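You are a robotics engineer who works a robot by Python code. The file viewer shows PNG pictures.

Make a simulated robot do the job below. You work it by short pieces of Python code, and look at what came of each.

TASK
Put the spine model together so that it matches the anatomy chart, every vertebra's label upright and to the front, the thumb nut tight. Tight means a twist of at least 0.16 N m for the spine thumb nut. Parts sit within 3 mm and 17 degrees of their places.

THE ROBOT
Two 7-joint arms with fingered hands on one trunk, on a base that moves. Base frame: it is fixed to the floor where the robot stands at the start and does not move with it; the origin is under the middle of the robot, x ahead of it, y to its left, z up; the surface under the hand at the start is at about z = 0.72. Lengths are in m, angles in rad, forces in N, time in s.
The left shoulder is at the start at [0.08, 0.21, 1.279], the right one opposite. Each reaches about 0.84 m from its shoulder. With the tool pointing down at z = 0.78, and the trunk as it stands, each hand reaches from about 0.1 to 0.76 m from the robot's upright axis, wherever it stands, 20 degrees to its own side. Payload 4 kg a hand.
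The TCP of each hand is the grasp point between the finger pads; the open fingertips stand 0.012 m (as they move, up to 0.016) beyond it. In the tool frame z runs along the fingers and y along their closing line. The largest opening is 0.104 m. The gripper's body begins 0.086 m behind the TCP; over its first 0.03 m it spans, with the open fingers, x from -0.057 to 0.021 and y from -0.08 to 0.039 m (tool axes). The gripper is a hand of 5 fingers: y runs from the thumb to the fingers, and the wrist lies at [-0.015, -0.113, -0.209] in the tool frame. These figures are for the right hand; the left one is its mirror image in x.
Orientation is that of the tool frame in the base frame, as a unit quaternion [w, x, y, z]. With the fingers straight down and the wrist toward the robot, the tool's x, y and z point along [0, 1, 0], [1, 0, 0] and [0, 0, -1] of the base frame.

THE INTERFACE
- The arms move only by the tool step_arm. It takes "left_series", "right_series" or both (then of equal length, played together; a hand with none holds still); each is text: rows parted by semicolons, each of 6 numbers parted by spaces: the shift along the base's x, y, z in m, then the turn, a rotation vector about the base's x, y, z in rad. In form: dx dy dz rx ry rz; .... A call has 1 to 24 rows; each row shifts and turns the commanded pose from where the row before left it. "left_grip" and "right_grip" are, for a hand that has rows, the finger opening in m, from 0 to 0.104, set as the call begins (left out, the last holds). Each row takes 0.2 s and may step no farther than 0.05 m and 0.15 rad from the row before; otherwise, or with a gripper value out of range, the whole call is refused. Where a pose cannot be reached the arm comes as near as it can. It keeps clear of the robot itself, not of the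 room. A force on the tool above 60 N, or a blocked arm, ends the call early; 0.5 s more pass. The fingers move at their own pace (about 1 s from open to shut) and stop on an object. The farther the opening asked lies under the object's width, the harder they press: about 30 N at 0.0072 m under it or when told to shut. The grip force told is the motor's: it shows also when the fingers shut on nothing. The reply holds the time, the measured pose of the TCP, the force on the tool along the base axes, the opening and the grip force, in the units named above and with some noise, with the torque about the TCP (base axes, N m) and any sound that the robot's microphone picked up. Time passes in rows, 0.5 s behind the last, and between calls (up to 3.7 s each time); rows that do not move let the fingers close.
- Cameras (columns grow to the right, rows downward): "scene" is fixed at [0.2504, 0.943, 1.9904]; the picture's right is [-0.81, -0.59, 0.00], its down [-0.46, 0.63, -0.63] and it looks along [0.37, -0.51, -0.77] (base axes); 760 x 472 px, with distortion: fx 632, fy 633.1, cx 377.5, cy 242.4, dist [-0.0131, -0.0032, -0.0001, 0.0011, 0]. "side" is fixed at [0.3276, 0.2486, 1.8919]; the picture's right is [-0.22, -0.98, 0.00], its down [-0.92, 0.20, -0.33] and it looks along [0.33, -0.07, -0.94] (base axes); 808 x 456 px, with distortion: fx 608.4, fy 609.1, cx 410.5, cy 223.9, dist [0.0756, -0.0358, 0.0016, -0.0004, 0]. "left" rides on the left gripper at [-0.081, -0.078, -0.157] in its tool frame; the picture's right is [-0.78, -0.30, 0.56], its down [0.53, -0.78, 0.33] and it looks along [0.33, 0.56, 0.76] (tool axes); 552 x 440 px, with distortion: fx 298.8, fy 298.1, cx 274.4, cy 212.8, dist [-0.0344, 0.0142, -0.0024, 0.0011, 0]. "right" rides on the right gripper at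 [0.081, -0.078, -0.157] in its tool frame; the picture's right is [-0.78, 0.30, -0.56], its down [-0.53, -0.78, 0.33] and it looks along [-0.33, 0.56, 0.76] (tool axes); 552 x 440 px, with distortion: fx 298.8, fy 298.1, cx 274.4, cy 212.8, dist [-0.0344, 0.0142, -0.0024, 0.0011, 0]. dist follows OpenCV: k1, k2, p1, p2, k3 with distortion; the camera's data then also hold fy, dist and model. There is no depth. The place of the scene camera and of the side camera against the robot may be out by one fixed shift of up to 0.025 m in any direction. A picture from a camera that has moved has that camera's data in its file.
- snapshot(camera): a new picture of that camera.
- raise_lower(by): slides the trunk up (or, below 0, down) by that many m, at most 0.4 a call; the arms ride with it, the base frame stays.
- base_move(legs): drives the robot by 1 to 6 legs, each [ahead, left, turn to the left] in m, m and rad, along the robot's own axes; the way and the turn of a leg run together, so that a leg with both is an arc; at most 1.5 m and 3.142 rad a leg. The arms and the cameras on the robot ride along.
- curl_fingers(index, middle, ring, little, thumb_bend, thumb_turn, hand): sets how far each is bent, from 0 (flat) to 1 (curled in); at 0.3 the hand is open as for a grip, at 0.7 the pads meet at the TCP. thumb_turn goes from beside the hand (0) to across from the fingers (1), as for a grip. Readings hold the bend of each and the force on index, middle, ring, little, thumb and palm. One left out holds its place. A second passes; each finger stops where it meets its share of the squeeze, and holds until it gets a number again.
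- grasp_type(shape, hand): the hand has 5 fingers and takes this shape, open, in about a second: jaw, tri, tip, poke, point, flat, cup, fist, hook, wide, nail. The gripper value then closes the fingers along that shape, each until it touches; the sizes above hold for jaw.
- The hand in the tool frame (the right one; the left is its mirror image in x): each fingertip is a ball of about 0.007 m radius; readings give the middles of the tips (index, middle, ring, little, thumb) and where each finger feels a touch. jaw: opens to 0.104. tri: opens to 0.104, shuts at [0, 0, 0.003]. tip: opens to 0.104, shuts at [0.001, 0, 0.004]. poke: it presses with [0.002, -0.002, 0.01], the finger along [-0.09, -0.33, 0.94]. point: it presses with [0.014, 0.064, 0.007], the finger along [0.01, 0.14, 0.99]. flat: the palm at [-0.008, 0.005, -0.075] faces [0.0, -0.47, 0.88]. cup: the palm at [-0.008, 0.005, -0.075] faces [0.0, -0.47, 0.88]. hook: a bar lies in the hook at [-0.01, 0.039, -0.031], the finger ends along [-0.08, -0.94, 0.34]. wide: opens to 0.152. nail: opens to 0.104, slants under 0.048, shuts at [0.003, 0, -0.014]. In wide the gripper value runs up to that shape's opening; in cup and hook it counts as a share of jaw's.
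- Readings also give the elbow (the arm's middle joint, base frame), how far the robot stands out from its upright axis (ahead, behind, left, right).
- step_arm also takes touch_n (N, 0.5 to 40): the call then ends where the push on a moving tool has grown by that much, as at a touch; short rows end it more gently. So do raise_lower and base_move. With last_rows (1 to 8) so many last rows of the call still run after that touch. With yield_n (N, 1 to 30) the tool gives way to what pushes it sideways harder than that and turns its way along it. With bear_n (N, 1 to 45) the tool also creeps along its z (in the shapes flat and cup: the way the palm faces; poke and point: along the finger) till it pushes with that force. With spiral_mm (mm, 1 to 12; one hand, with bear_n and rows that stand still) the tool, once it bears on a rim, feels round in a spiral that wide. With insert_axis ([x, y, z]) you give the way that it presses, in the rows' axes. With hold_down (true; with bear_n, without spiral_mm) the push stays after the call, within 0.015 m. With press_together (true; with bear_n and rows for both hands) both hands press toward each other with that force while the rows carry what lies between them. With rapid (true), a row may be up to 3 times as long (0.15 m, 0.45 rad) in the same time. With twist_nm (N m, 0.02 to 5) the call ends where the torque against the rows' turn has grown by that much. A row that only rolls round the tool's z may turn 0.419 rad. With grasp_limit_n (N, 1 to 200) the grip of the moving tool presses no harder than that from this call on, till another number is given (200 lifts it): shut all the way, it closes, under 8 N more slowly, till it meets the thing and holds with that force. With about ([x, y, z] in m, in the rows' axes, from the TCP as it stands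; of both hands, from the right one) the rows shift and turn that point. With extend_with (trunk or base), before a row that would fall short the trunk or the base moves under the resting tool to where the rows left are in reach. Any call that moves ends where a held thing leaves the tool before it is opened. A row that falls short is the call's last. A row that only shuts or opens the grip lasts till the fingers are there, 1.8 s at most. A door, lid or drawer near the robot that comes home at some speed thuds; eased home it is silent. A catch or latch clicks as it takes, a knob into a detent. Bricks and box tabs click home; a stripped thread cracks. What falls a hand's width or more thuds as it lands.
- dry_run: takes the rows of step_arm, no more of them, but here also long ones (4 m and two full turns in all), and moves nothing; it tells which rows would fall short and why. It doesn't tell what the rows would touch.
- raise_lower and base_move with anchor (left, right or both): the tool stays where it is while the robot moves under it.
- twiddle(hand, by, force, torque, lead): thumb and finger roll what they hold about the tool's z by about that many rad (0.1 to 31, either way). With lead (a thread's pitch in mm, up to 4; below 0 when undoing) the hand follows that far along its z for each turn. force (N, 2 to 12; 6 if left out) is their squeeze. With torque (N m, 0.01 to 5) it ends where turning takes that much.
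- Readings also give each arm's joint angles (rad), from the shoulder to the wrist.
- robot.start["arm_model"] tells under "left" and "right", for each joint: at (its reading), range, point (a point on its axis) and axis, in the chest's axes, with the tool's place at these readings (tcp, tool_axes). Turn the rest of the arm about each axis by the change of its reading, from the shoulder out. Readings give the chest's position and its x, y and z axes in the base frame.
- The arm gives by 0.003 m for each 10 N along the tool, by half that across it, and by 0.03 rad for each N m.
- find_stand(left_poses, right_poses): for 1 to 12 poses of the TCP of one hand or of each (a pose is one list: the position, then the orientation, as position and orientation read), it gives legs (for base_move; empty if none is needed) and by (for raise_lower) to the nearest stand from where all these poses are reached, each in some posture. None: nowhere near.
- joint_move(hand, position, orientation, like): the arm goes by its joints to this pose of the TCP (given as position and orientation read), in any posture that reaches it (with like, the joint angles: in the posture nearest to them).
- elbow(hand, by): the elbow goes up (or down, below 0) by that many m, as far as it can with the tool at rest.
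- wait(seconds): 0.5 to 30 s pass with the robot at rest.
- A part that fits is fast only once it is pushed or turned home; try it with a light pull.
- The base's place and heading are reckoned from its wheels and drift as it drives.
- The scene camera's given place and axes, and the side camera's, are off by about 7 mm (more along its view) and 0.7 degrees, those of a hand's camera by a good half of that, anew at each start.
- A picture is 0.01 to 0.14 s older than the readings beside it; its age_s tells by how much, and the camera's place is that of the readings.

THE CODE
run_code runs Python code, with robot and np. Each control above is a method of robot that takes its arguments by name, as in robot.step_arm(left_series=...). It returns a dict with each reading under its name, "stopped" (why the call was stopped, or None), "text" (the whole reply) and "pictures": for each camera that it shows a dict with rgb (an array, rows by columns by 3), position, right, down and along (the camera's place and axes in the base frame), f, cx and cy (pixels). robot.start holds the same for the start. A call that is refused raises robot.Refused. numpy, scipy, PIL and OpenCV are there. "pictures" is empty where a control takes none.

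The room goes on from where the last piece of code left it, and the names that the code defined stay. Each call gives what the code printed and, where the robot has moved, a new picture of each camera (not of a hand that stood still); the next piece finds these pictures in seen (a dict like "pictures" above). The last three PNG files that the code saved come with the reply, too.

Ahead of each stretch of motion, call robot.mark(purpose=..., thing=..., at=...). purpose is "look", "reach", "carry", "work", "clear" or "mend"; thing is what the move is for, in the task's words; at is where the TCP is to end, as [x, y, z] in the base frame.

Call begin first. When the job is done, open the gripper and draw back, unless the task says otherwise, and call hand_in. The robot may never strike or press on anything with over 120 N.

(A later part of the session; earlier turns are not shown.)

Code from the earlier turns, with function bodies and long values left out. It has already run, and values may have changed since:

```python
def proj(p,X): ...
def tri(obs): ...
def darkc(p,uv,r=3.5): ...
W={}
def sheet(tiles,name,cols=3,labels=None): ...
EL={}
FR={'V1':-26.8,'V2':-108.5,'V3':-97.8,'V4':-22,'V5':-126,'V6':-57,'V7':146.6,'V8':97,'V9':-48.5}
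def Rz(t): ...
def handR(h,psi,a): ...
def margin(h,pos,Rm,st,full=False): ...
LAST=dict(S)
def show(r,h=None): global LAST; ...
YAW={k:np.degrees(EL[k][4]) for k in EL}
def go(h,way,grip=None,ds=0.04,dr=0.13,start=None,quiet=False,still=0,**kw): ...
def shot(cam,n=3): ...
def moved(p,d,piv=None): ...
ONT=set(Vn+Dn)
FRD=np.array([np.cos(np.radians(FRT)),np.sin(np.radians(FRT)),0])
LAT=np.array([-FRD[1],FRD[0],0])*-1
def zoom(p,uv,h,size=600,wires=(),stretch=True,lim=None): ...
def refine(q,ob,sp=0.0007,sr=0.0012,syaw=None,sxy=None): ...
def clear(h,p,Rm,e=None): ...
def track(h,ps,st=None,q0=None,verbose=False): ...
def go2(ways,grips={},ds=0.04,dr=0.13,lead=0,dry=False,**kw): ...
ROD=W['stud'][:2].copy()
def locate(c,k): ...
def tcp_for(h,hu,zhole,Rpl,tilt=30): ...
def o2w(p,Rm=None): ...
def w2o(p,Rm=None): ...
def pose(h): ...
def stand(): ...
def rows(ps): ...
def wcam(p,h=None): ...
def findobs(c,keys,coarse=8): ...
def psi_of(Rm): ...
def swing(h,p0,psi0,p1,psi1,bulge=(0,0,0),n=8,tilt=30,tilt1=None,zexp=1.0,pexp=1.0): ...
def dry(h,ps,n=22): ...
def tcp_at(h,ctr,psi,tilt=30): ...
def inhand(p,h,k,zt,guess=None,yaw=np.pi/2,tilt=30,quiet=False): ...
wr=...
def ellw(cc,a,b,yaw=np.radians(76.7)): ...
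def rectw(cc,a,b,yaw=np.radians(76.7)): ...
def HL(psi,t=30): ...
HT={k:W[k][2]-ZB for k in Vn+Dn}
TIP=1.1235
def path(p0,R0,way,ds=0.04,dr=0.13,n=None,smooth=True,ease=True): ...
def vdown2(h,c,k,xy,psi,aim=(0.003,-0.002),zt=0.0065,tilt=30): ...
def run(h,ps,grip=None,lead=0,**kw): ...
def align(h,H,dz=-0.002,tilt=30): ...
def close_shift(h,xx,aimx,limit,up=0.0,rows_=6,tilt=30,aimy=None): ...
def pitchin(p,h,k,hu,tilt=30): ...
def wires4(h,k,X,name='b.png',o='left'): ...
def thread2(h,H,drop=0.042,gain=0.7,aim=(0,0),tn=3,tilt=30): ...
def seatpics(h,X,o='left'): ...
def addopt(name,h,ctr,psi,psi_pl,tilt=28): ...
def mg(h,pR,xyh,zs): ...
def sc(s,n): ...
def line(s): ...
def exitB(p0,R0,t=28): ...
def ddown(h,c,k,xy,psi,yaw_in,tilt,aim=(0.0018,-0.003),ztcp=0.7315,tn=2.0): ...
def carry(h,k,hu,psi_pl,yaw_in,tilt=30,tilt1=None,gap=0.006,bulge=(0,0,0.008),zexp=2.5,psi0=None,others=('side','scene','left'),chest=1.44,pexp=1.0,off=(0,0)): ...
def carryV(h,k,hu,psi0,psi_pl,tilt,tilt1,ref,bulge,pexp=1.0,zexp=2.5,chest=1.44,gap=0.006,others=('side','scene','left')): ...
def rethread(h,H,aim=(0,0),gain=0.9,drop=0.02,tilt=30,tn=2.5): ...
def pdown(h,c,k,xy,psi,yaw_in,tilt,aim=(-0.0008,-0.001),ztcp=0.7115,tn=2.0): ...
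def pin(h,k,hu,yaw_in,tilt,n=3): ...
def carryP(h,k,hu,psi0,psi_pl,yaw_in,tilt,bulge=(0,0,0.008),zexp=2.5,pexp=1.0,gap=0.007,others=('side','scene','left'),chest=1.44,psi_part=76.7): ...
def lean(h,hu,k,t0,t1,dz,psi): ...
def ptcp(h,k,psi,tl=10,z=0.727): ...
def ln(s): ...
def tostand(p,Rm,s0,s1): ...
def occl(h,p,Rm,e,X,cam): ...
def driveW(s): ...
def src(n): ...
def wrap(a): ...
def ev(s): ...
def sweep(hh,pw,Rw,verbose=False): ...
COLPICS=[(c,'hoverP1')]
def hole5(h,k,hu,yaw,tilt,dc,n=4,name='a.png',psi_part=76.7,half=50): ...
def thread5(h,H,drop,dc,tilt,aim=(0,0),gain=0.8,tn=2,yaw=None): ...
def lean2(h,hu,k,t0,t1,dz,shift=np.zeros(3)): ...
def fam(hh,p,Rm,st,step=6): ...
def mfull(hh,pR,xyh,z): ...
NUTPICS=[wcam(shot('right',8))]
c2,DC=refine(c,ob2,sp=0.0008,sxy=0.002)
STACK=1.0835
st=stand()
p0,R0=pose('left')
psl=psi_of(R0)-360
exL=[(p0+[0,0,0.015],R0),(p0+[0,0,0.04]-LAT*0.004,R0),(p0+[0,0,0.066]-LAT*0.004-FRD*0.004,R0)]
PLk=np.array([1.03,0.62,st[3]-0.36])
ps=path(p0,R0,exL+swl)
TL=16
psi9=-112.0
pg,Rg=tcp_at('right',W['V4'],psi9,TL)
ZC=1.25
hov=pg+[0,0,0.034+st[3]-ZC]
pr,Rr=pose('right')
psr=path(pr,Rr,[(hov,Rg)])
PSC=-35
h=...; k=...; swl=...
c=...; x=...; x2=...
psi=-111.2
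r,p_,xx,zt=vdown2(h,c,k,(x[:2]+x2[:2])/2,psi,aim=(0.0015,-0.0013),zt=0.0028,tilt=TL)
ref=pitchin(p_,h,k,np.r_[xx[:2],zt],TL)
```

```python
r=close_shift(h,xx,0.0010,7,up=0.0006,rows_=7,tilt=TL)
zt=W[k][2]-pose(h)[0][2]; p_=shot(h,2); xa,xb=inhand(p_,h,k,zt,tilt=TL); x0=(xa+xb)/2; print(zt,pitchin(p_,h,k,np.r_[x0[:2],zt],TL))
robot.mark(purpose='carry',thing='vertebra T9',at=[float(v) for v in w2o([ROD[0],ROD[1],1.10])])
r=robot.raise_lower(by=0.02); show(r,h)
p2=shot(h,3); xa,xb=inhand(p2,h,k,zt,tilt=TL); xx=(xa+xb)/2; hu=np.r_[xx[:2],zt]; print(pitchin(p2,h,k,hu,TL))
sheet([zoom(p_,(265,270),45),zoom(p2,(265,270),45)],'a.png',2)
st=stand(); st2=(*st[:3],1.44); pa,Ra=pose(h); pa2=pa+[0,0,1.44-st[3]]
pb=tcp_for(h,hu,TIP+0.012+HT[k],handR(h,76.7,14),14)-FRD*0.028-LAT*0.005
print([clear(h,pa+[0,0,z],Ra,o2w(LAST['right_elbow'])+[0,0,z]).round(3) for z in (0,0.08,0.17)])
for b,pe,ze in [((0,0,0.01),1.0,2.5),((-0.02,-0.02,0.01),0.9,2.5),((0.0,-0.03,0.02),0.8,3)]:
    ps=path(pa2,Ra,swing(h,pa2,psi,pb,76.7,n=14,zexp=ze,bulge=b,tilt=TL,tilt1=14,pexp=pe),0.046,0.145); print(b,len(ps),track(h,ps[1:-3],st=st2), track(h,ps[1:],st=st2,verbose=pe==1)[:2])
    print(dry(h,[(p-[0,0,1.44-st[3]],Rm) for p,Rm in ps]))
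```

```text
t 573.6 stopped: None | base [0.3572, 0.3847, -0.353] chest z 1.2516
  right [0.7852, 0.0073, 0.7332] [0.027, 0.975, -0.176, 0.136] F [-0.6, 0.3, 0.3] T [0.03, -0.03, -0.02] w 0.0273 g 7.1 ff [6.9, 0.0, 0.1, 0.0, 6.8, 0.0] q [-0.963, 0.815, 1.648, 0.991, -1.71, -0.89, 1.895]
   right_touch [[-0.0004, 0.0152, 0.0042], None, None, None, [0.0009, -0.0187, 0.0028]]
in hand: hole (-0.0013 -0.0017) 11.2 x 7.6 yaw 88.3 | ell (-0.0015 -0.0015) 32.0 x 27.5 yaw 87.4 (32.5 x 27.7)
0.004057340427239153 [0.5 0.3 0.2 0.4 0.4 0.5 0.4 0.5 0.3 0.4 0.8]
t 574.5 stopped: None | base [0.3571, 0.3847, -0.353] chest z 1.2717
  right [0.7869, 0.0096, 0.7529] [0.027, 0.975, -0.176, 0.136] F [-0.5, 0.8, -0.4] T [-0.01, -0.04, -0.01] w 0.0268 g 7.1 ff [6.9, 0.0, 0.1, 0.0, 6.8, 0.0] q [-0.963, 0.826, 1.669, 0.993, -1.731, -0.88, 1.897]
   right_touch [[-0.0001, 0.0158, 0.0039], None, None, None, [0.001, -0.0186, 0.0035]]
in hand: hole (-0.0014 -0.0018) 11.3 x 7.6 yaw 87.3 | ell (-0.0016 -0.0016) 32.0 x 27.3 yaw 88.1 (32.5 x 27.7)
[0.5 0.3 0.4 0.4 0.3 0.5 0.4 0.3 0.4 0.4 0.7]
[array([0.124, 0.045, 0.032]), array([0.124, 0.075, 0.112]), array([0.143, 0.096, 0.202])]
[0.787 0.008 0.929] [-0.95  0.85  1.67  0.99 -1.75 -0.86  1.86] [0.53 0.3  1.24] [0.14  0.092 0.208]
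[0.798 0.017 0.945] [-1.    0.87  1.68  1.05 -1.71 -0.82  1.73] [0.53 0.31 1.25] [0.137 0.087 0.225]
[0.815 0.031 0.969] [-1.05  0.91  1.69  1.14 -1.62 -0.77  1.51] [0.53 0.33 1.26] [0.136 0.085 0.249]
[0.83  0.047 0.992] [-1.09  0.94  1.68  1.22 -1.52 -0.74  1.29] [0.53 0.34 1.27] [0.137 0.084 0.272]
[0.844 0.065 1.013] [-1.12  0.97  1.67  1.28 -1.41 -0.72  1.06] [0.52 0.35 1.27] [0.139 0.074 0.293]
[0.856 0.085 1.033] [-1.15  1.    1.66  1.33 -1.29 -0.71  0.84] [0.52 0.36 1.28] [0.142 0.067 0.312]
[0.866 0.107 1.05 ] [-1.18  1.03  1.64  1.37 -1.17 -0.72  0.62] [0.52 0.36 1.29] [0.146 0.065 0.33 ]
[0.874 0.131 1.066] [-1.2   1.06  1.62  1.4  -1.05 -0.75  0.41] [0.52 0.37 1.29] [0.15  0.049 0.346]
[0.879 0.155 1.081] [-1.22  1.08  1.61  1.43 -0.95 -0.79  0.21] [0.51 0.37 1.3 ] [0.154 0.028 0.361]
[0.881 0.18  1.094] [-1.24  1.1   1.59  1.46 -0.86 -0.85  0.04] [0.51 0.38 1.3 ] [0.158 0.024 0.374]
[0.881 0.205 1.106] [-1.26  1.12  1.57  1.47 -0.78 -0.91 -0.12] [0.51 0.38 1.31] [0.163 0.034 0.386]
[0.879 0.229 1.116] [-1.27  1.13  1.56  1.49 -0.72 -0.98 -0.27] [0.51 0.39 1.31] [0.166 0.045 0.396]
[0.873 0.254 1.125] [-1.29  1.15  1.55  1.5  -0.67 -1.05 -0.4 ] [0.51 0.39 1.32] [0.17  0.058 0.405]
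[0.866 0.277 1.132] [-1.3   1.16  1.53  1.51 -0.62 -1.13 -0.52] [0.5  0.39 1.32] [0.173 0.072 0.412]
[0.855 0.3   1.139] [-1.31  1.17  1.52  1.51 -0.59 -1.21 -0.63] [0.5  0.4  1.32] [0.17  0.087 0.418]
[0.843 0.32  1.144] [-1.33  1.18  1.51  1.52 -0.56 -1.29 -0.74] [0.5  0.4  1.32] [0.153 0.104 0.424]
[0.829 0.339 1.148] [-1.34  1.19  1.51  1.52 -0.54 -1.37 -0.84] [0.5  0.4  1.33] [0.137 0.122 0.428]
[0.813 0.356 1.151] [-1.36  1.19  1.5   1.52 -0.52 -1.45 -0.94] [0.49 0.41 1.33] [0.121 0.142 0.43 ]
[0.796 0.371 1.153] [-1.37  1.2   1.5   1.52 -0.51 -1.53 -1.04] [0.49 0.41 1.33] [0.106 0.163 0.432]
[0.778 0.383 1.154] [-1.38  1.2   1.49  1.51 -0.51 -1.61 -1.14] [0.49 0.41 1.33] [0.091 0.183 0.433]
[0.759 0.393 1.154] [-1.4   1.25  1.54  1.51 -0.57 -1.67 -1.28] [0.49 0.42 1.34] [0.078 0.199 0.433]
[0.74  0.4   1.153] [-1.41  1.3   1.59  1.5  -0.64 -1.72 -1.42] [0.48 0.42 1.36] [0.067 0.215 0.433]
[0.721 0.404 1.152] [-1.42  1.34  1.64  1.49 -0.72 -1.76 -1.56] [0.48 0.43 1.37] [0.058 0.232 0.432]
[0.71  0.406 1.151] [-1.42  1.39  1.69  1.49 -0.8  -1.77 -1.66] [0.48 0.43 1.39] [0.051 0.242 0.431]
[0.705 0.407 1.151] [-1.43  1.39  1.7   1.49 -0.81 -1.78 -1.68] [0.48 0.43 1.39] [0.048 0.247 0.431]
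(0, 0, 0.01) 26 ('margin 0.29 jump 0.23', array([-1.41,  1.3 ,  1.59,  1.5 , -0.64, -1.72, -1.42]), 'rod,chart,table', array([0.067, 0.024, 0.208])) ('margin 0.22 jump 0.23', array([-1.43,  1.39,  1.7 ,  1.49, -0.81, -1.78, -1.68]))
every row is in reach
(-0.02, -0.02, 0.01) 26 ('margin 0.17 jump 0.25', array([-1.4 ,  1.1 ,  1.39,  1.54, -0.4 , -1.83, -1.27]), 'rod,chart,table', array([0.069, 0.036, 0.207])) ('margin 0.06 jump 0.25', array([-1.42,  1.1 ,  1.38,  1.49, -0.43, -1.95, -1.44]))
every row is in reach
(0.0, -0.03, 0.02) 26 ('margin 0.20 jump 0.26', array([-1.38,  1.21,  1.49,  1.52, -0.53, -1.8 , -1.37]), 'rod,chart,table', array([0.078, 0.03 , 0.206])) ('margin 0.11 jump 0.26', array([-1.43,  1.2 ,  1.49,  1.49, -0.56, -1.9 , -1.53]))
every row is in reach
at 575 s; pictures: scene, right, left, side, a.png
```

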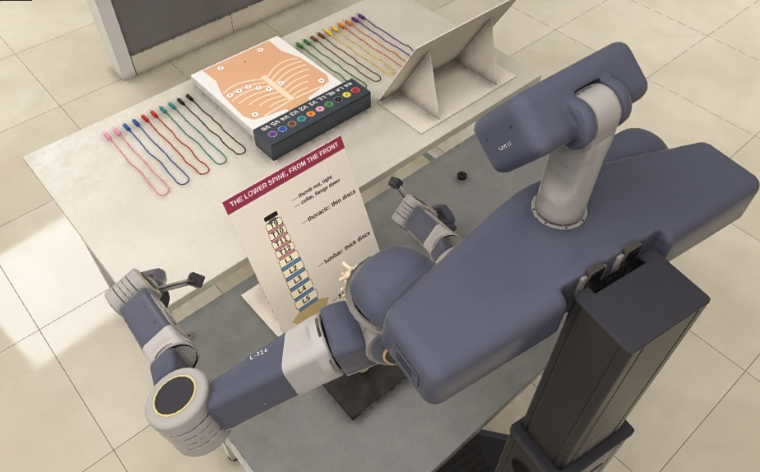

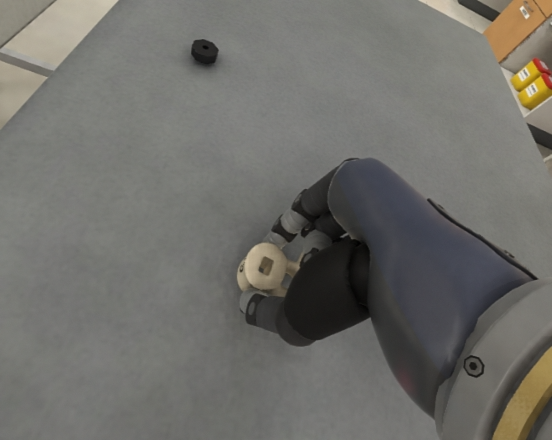

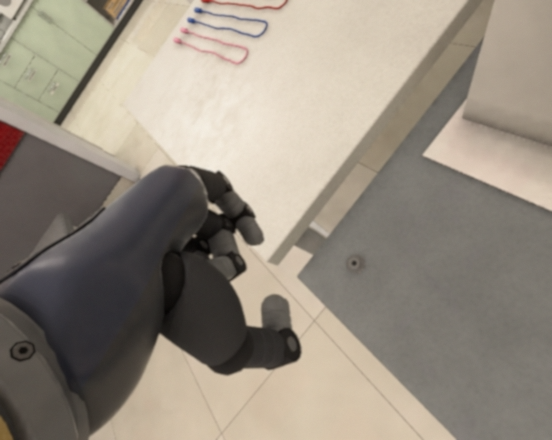

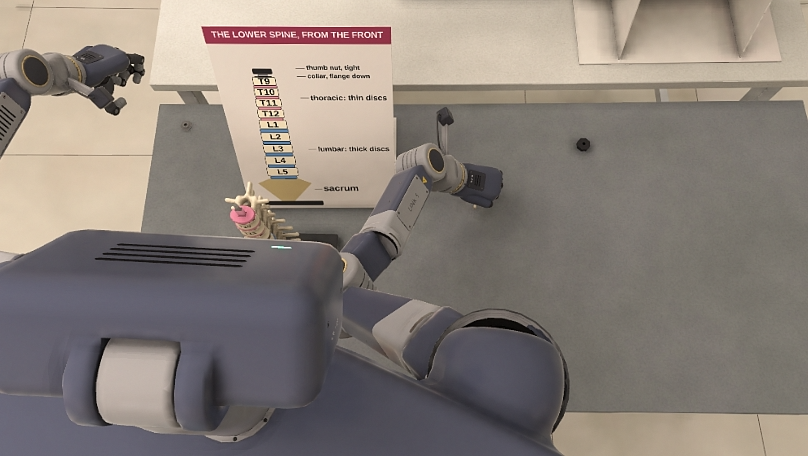

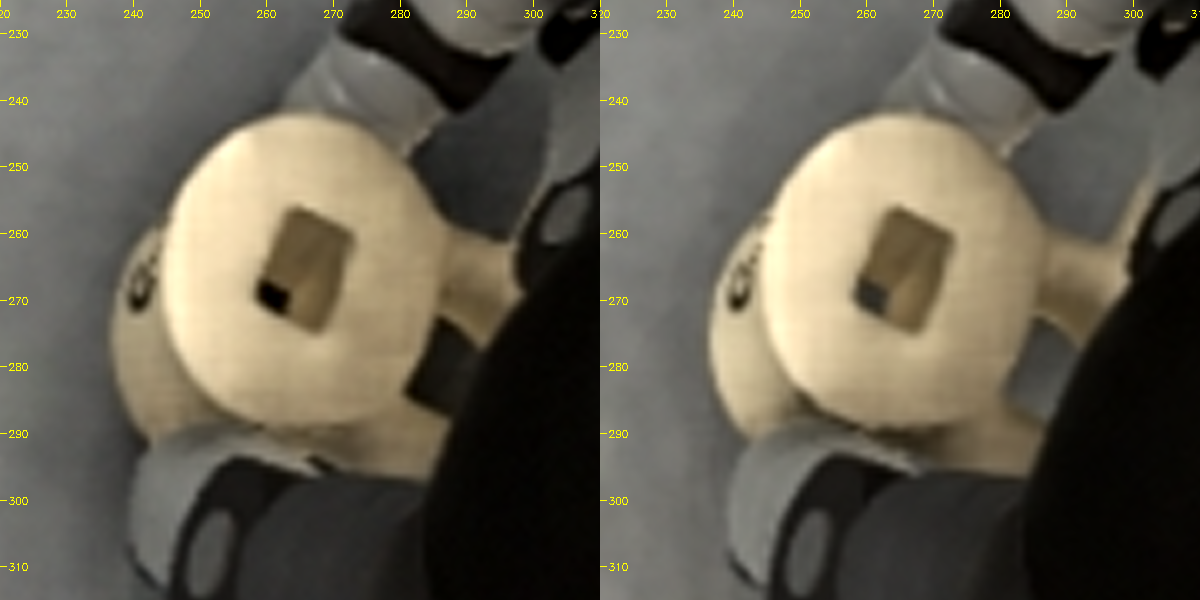

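```python
for b,pe,ze in [((-0.03,0,0.02),1.0,4),((-0.03,0.0,0.03),1.15,4),((-0.02,0.02,0.03),1.2,4),((-0.04,0.02,0.025),1.0,4),((-0.02,0.0,0.03),1.0,5)]:
    ps=path(pa2,Ra,swing(h,pa2,psi,pb,76.7,n=14,zexp=ze,bulge=b,tilt=TL,tilt1=14,pexp=pe),0.046,0.145); print(b,pe,ze,len(ps),track(h,ps[1:-3],st=st2), track(h,ps[1:],st=st2)[:2], 'zmax %.3f'%max(p[2] for p,_ in ps))
    print(dry(h,[(p-[0,0,1.44-st[3]],Rm) for p,Rm in ps]+[(ps[-1][0]+FRD*0.028-[0,0,1.44-st[3]+0.05],ps[-1][1])]))
```

```text
(-0.03, 0, 0.02) 1.0 4 26 ('margin 0.27 jump 0.26', array([-1.44,  1.3 ,  1.6 ,  1.54, -0.64, -1.73, -1.43]), 'rod,chart,table', array([0.065, 0.074, 0.212])) ('margin 0.22 jump 0.26', array([-1.43,  1.39,  1.7 ,  1.49, -0.81, -1.78, -1.68])) zmax 1.166
every row is in reach
(-0.03, 0.0, 0.03) 1.15 4 27 ('margin 0.27 jump 0.24', array([-1.44,  1.3 ,  1.59,  1.54, -0.65, -1.74, -1.43]), 'rod,chart,table', array([0.065, 0.09 , 0.214])) ('margin 0.19 jump 0.24', array([-1.43,  1.34,  1.64,  1.49, -0.75, -1.82, -1.65])) zmax 1.175
every row is in reach
(-0.02, 0.02, 0.03) 1.2 4 27 ('margin 0.29 jump 0.22', array([-1.44,  1.3 ,  1.59,  1.52, -0.64, -1.72, -1.41]), 'rod,chart,table', array([0.063, 0.085, 0.213])) ('margin 0.22 jump 0.22', array([-1.43,  1.39,  1.7 ,  1.49, -0.81, -1.78, -1.68])) zmax 1.175
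every row is in reach
(-0.04, 0.02, 0.025) 1.0 4 26 ('margin 0.28 jump 0.25', array([-1.46,  1.3 ,  1.59,  1.55, -0.64, -1.73, -1.41]), 'rod,chart,table', array([0.061, 0.081, 0.213])) ('margin 0.22 jump 0.25', array([-1.43,  1.39,  1.7 ,  1.49, -0.81, -1.78, -1.68])) zmax 1.170
every row is in reach
(-0.02, 0.0, 0.03) 1.0 5 27 ('margin 0.27 jump 0.24', array([-1.43,  1.3 ,  1.59,  1.53, -0.65, -1.74, -1.43]), 'rod,chart,table', array([0.067, 0.086, 0.213])) ('margin 0.19 jump 0.24', array([-1.43,  1.34,  1.64,  1.49, -0.75, -1.82, -1.65])) zmax 1.178
every row is in reach
at 575 s; pictures: scene, side
```

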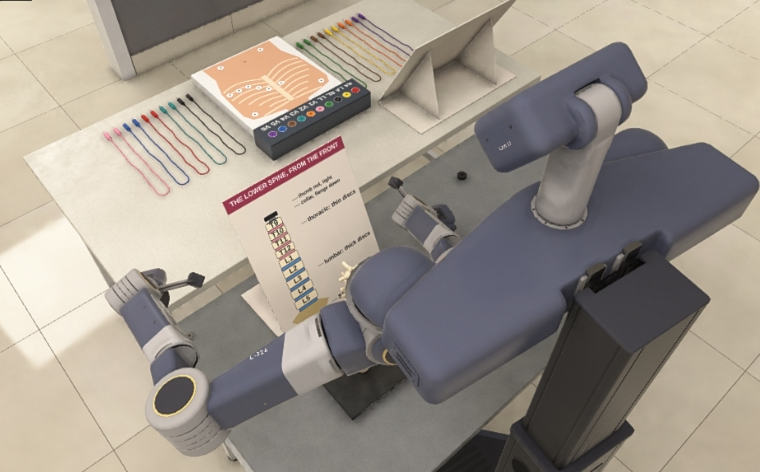

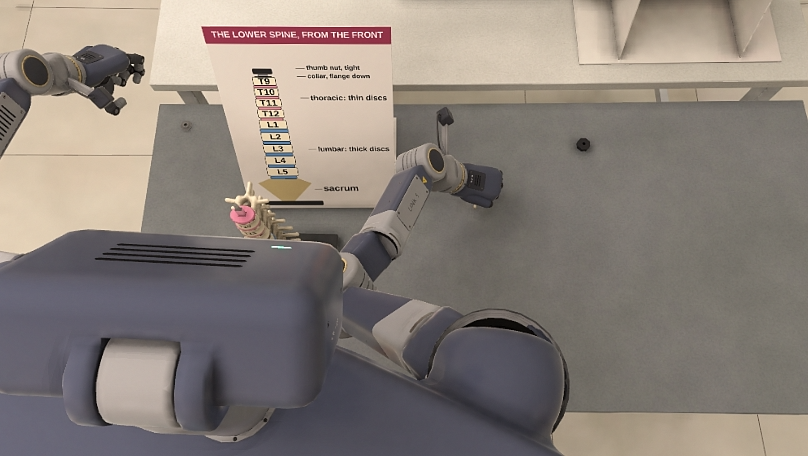

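```python
r=robot.raise_lower(by=float(1.44-LAST['chest position'][2])); show(r,h)
p_=shot(h,2); xa,xb=inhand(p_,h,k,hu[2],guess=tuple(hu[:2]),tilt=TL); xx=(xa+xb)/2
assert np.linalg.norm(xx[:2]-hu[:2])<0.0013
ONT.discard(k); hu=handR(h,90,14)@handR(h,90,TL).T@np.r_[xx[:2],hu[2]]
pa,Ra=pose(h); pm=tcp_for(h,hu,TIP+0.012+HT[k],handR(h,71,14),14)-FRD*0.03-LAT*0.005
ps=path(pa,Ra,swing(h,pa,psi,pm,71,n=14,zexp=4,bulge=(-0.03,0,0.02),tilt=TL,tilt1=14),0.046,0.145,n=24)
rw=rows(ps); print(max(np.linalg.norm(x[:3]) for x in rw),max(np.linalg.norm(x[3:]) for x in rw))
r=run(h,ps); TL=14
p_=shot(h,6); c=wcam(p_); xa,xb=inhand(p_,h,k,hu[2],guess=tuple(hu[:2]),tilt=TL); xx=(xa+xb)/2; print(pitchin(p_,h,k,np.r_[xx[:2],hu[2]],TL))
w_=wr+[ellw([*ROD,STACK],EL['P2'][2],EL['P2'][3]),rectw([*ROD,STACK],0.0045,0.0025)]
sheet([zoom(c,proj(c,[*ROD,1.105])[0],28),zoom(c,proj(c,[*ROD,1.105])[0],28,wires=w_),zoom(p_,(265,270),45)],'a.png',3)
```

```text
t 577.0 stopped: None | base [0.3571, 0.3847, -0.353] chest z 1.4395
  right [0.7853, 0.008, 0.921] [0.027, 0.975, -0.176, 0.136] F [0.0, -0.1, 0.1] T [-0.01, 0.0, -0.04] w 0.0268 g 7.2 ff [6.9, 0.1, 0.1, 0.0, 6.8, 0.1] q [-0.962, 0.824, 1.665, 0.991, -1.728, -0.88, 1.895]
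   right_touch [[0.0002, 0.0155, 0.0039], None, None, None, [0.0006, -0.0186, 0.0031]]
in hand: hole (-0.0014 -0.0018) 11.3 x 7.4 yaw 88.6 | ell (-0.0017 -0.0017) 31.9 x 27.0 yaw 87.9 (32.5 x 27.7)
0.04178617135139115 0.14597624071803983
t 582.2 stopped: None | base [0.3572, 0.3847, -0.353] chest z 1.4403
  right [0.7081, 0.4105, 1.1534] [-0.125, 0.157, 0.98, 0.017] F [0.4, 0.1, 0.3] T [0.03, 0.01, -0.02] w 0.0257 g 7.2 ff [6.1, 0.0, 0.0, 0.1, 6.0, 0.0] q [-1.459, 1.101, 1.403, 1.552, -0.421, -1.913, -1.374]
   right_touch [[0.0012, 0.0142, 0.0032], None, None, None, [0.0017, -0.017, 0.0031]]
in hand: hole (-0.0044 -0.0016) 11.0 x 7.3 yaw 90.2 | ell (-0.0045 -0.0014) 32.0 x 26.9 yaw 92.0 (32.5 x 27.7)
[ 1.4  3.5  3.6  3.7  3.7 -2.4 -2.5  2.7  3.5  1.7  2.1]
at 582 s; pictures: scene, right, left, side, a.png
```

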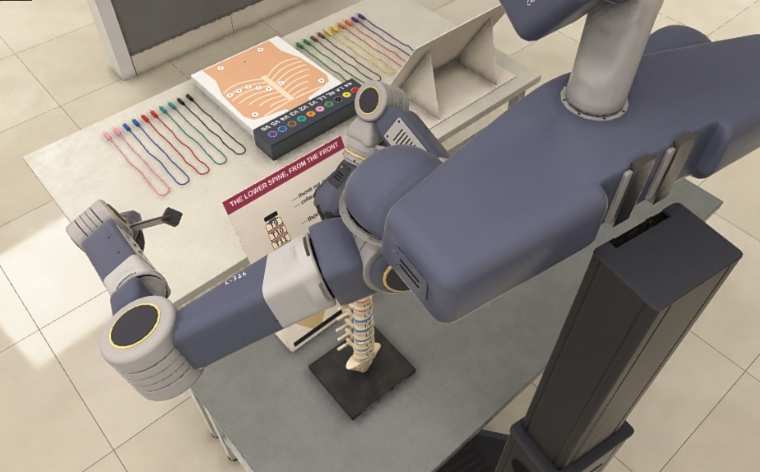

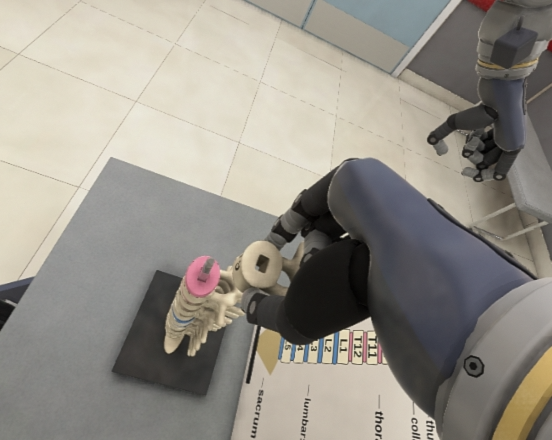

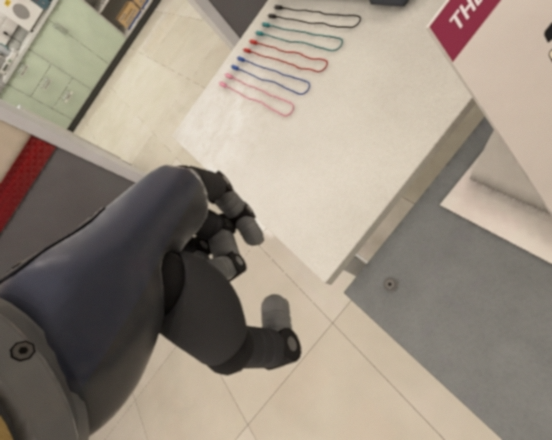

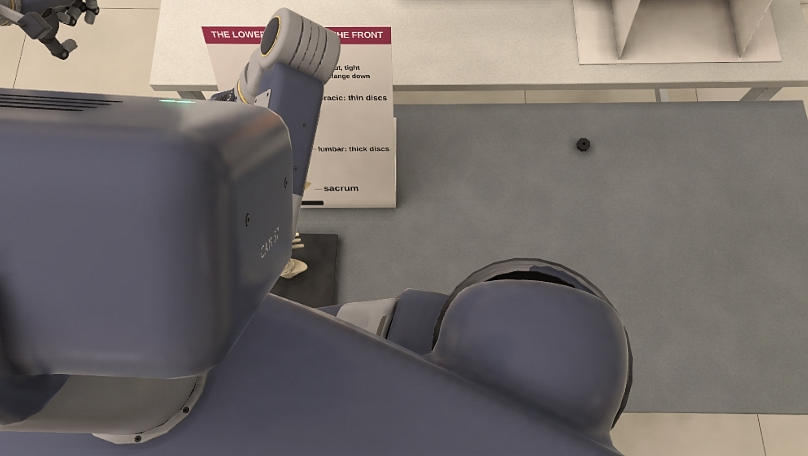

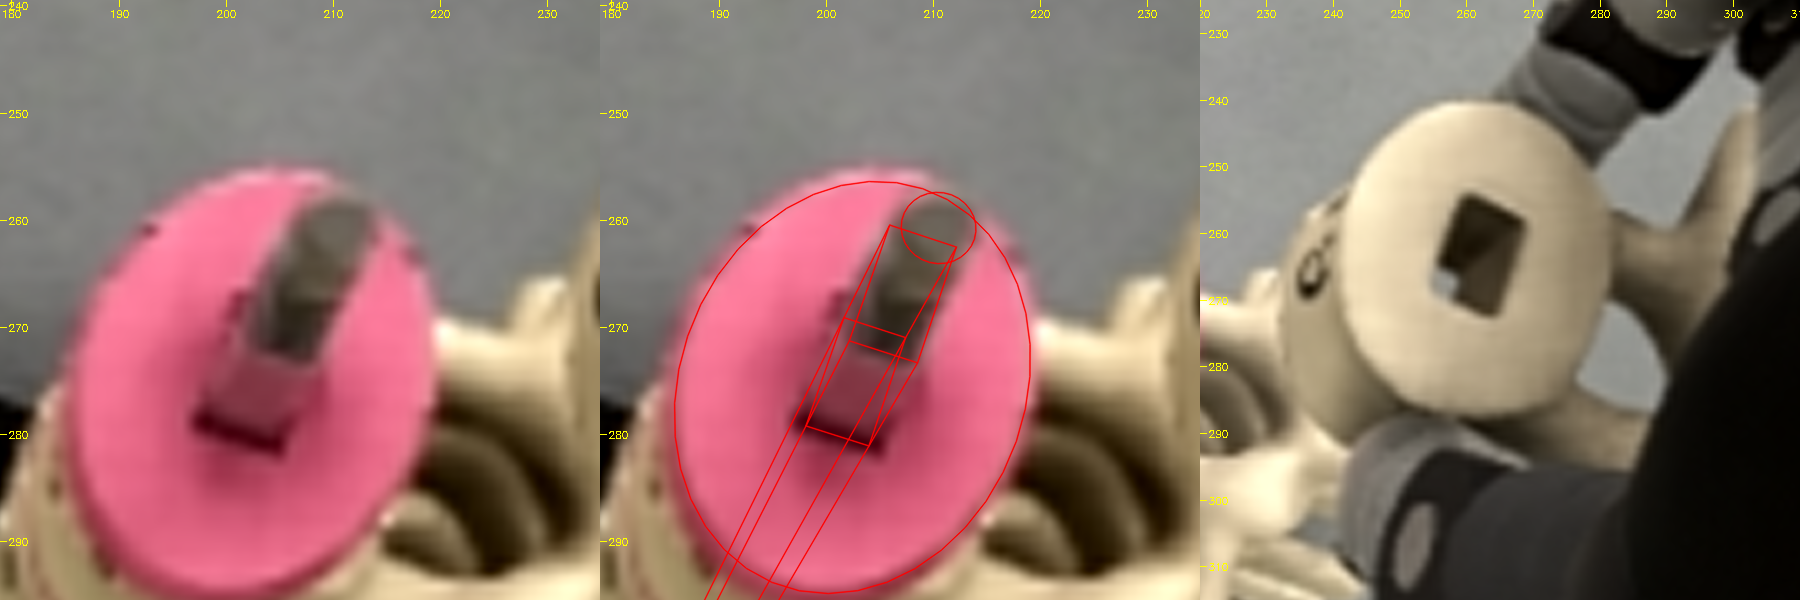

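```python
DC=np.zeros(6)
H=hole5(h,k,np.r_[xx[:2],hu[2]],90,TL,DC,n=2)
p,Rm=pose(h); R2=Rz(-np.radians(H['yaw']))@Rm; a=Rm.T@(H['X']-p); tgt=np.r_[ROD,TIP+0.005+HT[k]]-R2@a
r=go(h,[(tgt,R2)],ds=0.012,grasp_limit_n=5)
H=hole5(h,k,H['hu'],90,TL,DC,n=3,name='b.png')
if np.abs(H['off']).max()<3.5:
    r,H2=thread5(h,H,0.036,DC,TL,aim=(0,0),gain=0.65,tn=3,yaw=90)
```

```text
in hand (-0.0043 -0.0014) 11.3 x 7.8 yaw 89.4 e0.08 | back,left [29.  -3.8] z 1.1572 yaw off -6.3
t 583.4 stopped: None | base [0.3572, 0.3847, -0.353] chest z 1.4403
  right [0.6812, 0.4206, 1.143] [-0.123, 0.104, 0.987, 0.011] F [0.4, -0.1, -0.5] T [-0.01, 0.03, -0.01] w 0.0273 g 5.4 ff [4.5, 0.0, 0.0, 0.0, 4.5, 0.1] q [-1.525, 1.059, 1.41, 1.576, -0.387, -1.951, -1.422]
   right_touch [[0.0, 0.0142, 0.0035], None, None, None, [0.0009, -0.0169, 0.0026]]
in hand (-0.0044 -0.0015) 11.4 x 7.9 yaw 88.6 e0.07 | back,left [ 0.7 -0. ] z 1.1470 yaw off -0.9
t 585.6 stopped: None | base [0.3572, 0.3847, -0.353] chest z 1.4399
  right [0.6798, 0.4222, 1.1061] [-0.123, 0.104, 0.987, 0.011] F [1.6, -0.6, -0.1] T [0.01, 0.02, -0.04] w 0.0273 g 5.3 ff [4.6, 0.1, 0.0, 0.0, 4.7, 0.1] q [-1.543, 1.005, 1.477, 1.536, -0.349, -1.871, -1.456]
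   right_touch [[0.0012, 0.0135, 0.0042], None, None, None, [0.0006, -0.0166, 0.0026]]
down 0.03689999999999993 [-1.7  1.3]
in hand (-0.0038 -0.0017) 11.6 x 9.0 yaw 92.1 e0.13 | back,left [-0.4  0.8] z 1.1101 yaw off 2.5
at 586 s; pictures: scene, right, side, b.png, a.png
```

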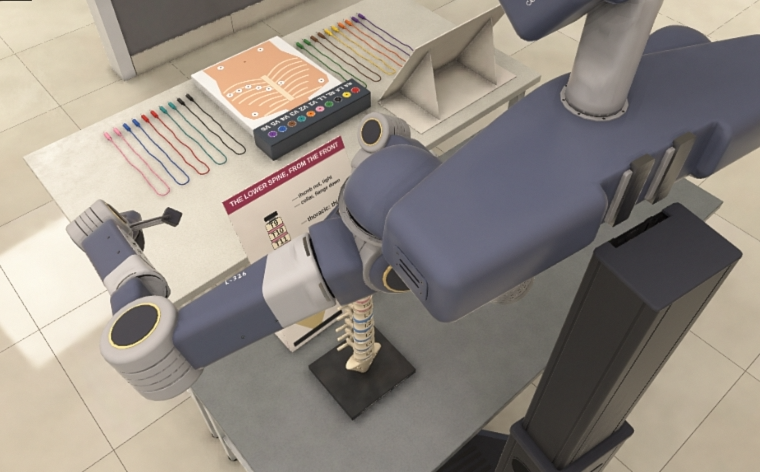

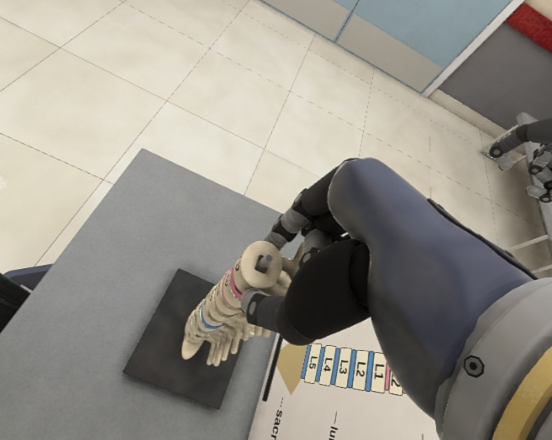

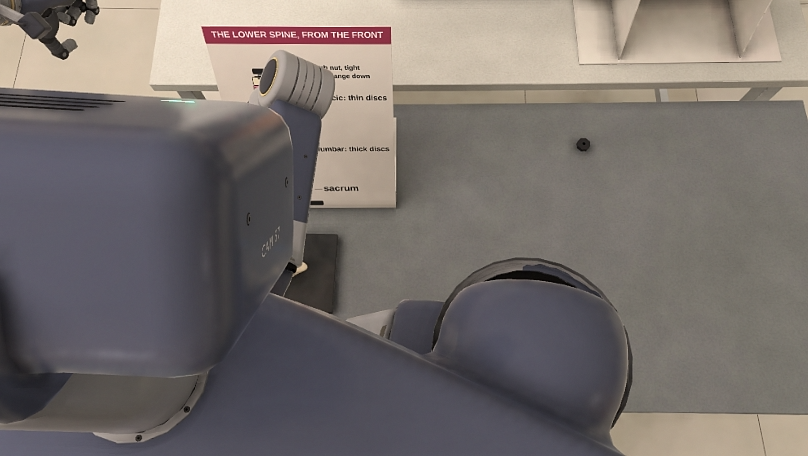

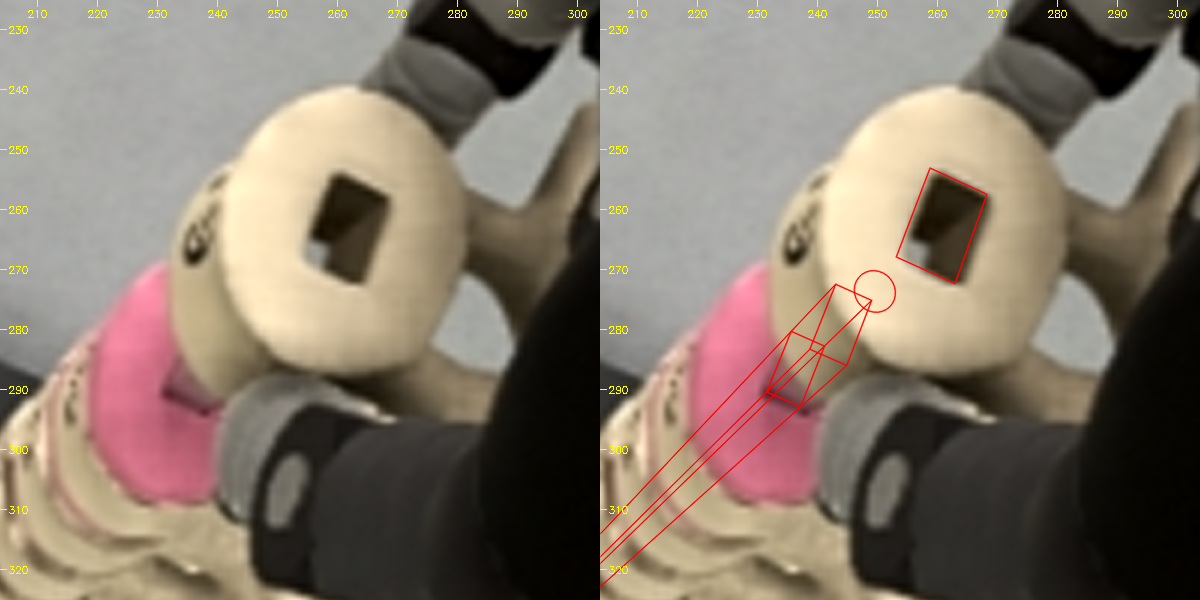

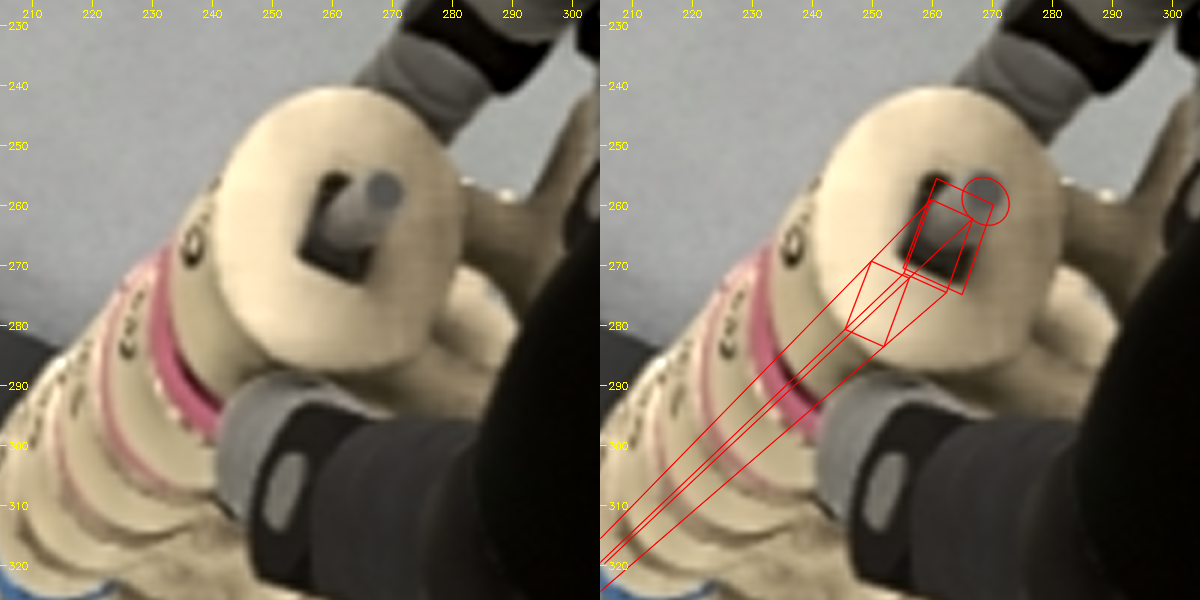

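```python
p,Rm=pose(h)
r=go(h,[(p+[0,0,-0.012]-FRD*0.0003,Rm)],ds=0.002,touch_n=3); print('top',H2['X'][2]+pose(h)[0][2]-p[2],'expected',STACK+HT[k])
p_=shot(h,4); c=wcam(p_); sheet([zoom(c,(255,275),45),zoom(c,(255,275),45,wires=wr)],'a.png',2)
```

```text
t 587.3 stopped: stopped in row 6 (right hand): the force on the tool changed by as much as was asked; the commanded pose now lies on the row's line, as far along as the tool got | base [0.3571, 0.3847, -0.353] chest z 1.4399
  right [0.6793, 0.4213, 1.0988] [-0.123, 0.104, 0.987, 0.011] F [1.1, -1.2, 1.4] T [0.0, 0.01, 0.01] w 0.0259 g 4.9 ff [4.0, 0.0, 0.1, 0.1, 4.2, 0.0] q [-1.543, 0.993, 1.482, 1.525, -0.337, -1.857, -1.457]
   right_touch [[0.0008, 0.0142, 0.0039], None, None, None, [0.0003, -0.0168, 0.0029]]
top 1.1027860906754057 expected 1.1027573404272388
at 587 s; pictures: scene, right, side, a.png
```

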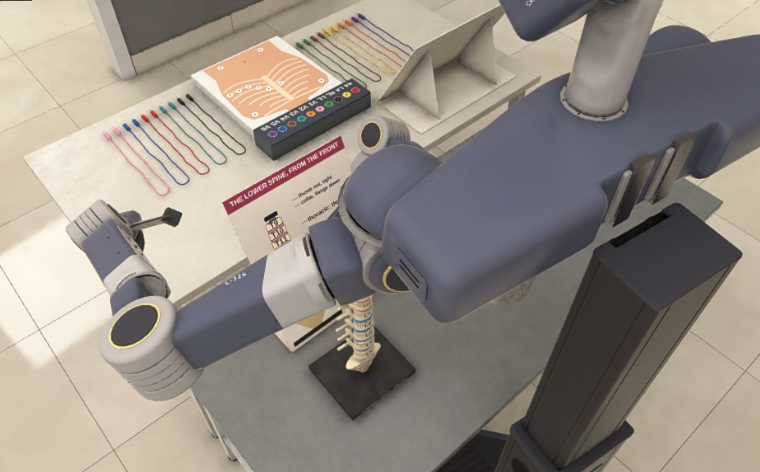

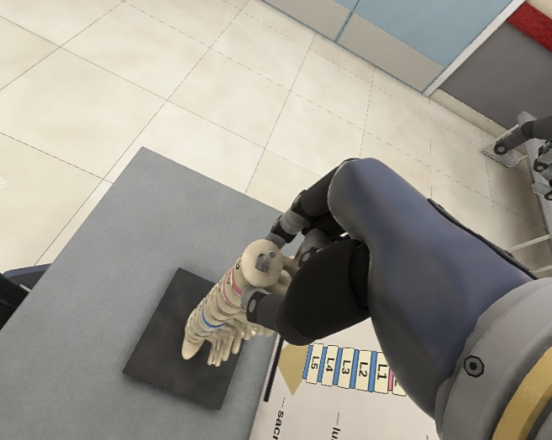

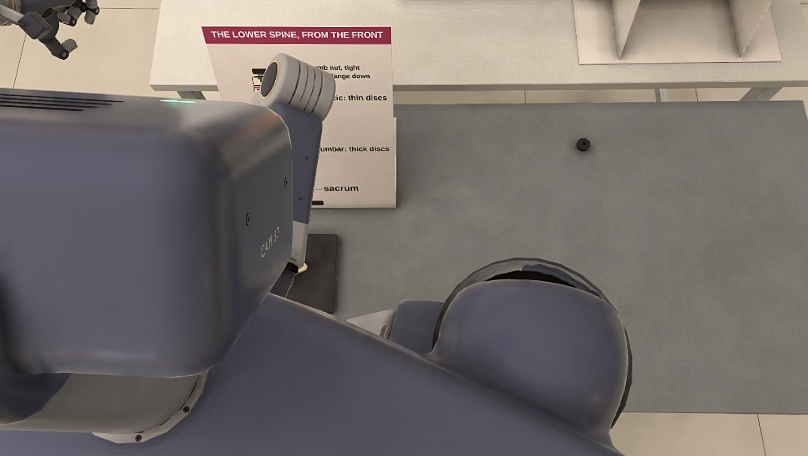

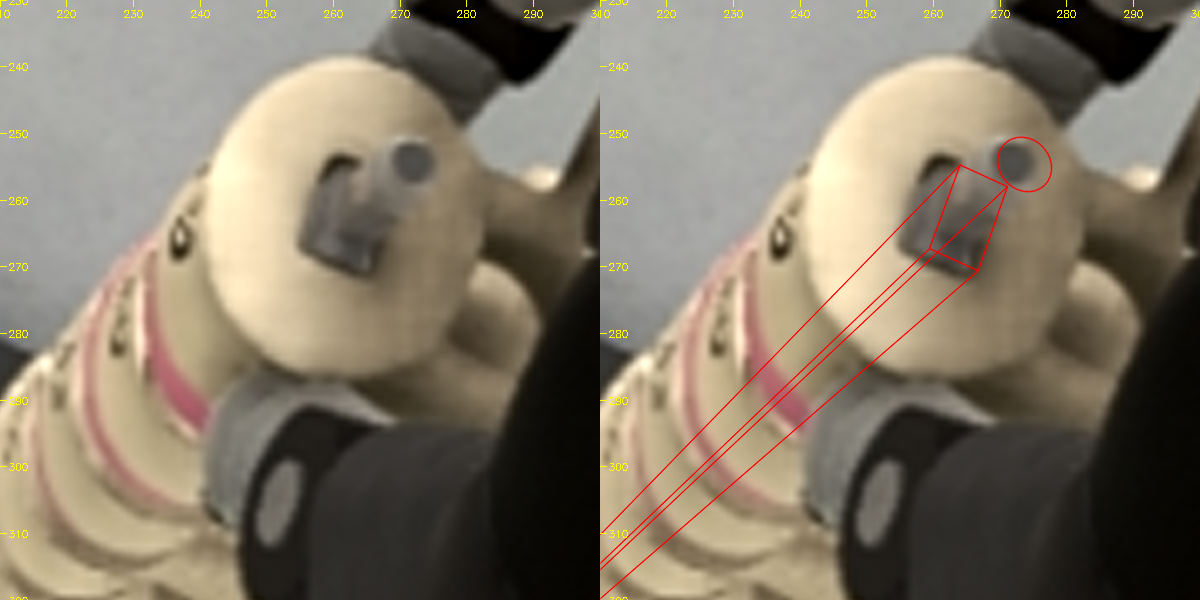

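```python
STACK=1.1028
def bright(c,uv,half,size=600,g=0.5,wires=()):
    q=dict(c); im=c.get('f32',c['rgb']).astype(np.float32); im2=np.clip((im/255.)**g*430-70,0,255); q['rgb']=im2.astype(np.uint8); q['f32']=im2
    return zoom(q,uv,half,size,wires=wires,stretch=False)
obsn=[]
for cN in NUTPICS:
    uv=proj(cN,W['nut'])[0]; u2=darkc(cN,uv+[1.5,2],3.5); obsn.append((cN,u2)); print(uv,u2,cN['position'].round(3))
X=tri(obsn); print(X)
Xn=np.array(X[0] if isinstance(X,tuple) else X)
tl=[]
for cN,u2 in obsn:
    tl.append(bright(cN,u2+[0,2],20)); tl.append(bright(cN,u2+[0,2],20,wires=[ellw(Xn,0.0135,0.0135),ellw(Xn-[0,0,0.008],0.0135,0.0135),ellw(np.r_[Xn[:2],0.718],0.007,0.007),ellw(Xn,0.0028,0.0028)]))
sheet(tl,'a.png',2)
tl=[]
for cC,nm in COLPICS:
    uv=proj(cC,W['collar'])[0]; print(nm,uv,darkc(cC,uv,5)); Wc=W['collar']
    tl.append(zoom(cC,uv+[1,3],20,size=480,wires=[ellw(Wc,0.003,0.003),ellw(Wc,0.006,0.006),ellw(np.r_[Wc[:2],0.7198],0.011,0.011)]))
sheet(tl,'b.png',3)
```

```text
[132.8003 187.681 ] [133.3284 188.7835] [ 0.795 -0.076  1.029]
[203.8502  66.5523] [202.1297  66.2238] [0.844 0.064 0.953]
(array([ 0.8304, -0.2378,  0.7321]), [array([-1.26, -0.7 ]), array([1.16, 0.68])])
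hoverP1 [280.9074 195.3989] [280.4234 195.1613]
downP1 [262.3143 173.8653] [260.8185 174.7819]
hoverP2 [196.7794 372.7267] [196.3351 373.5222]
at 587 s; pictures: a.png, b.png
```

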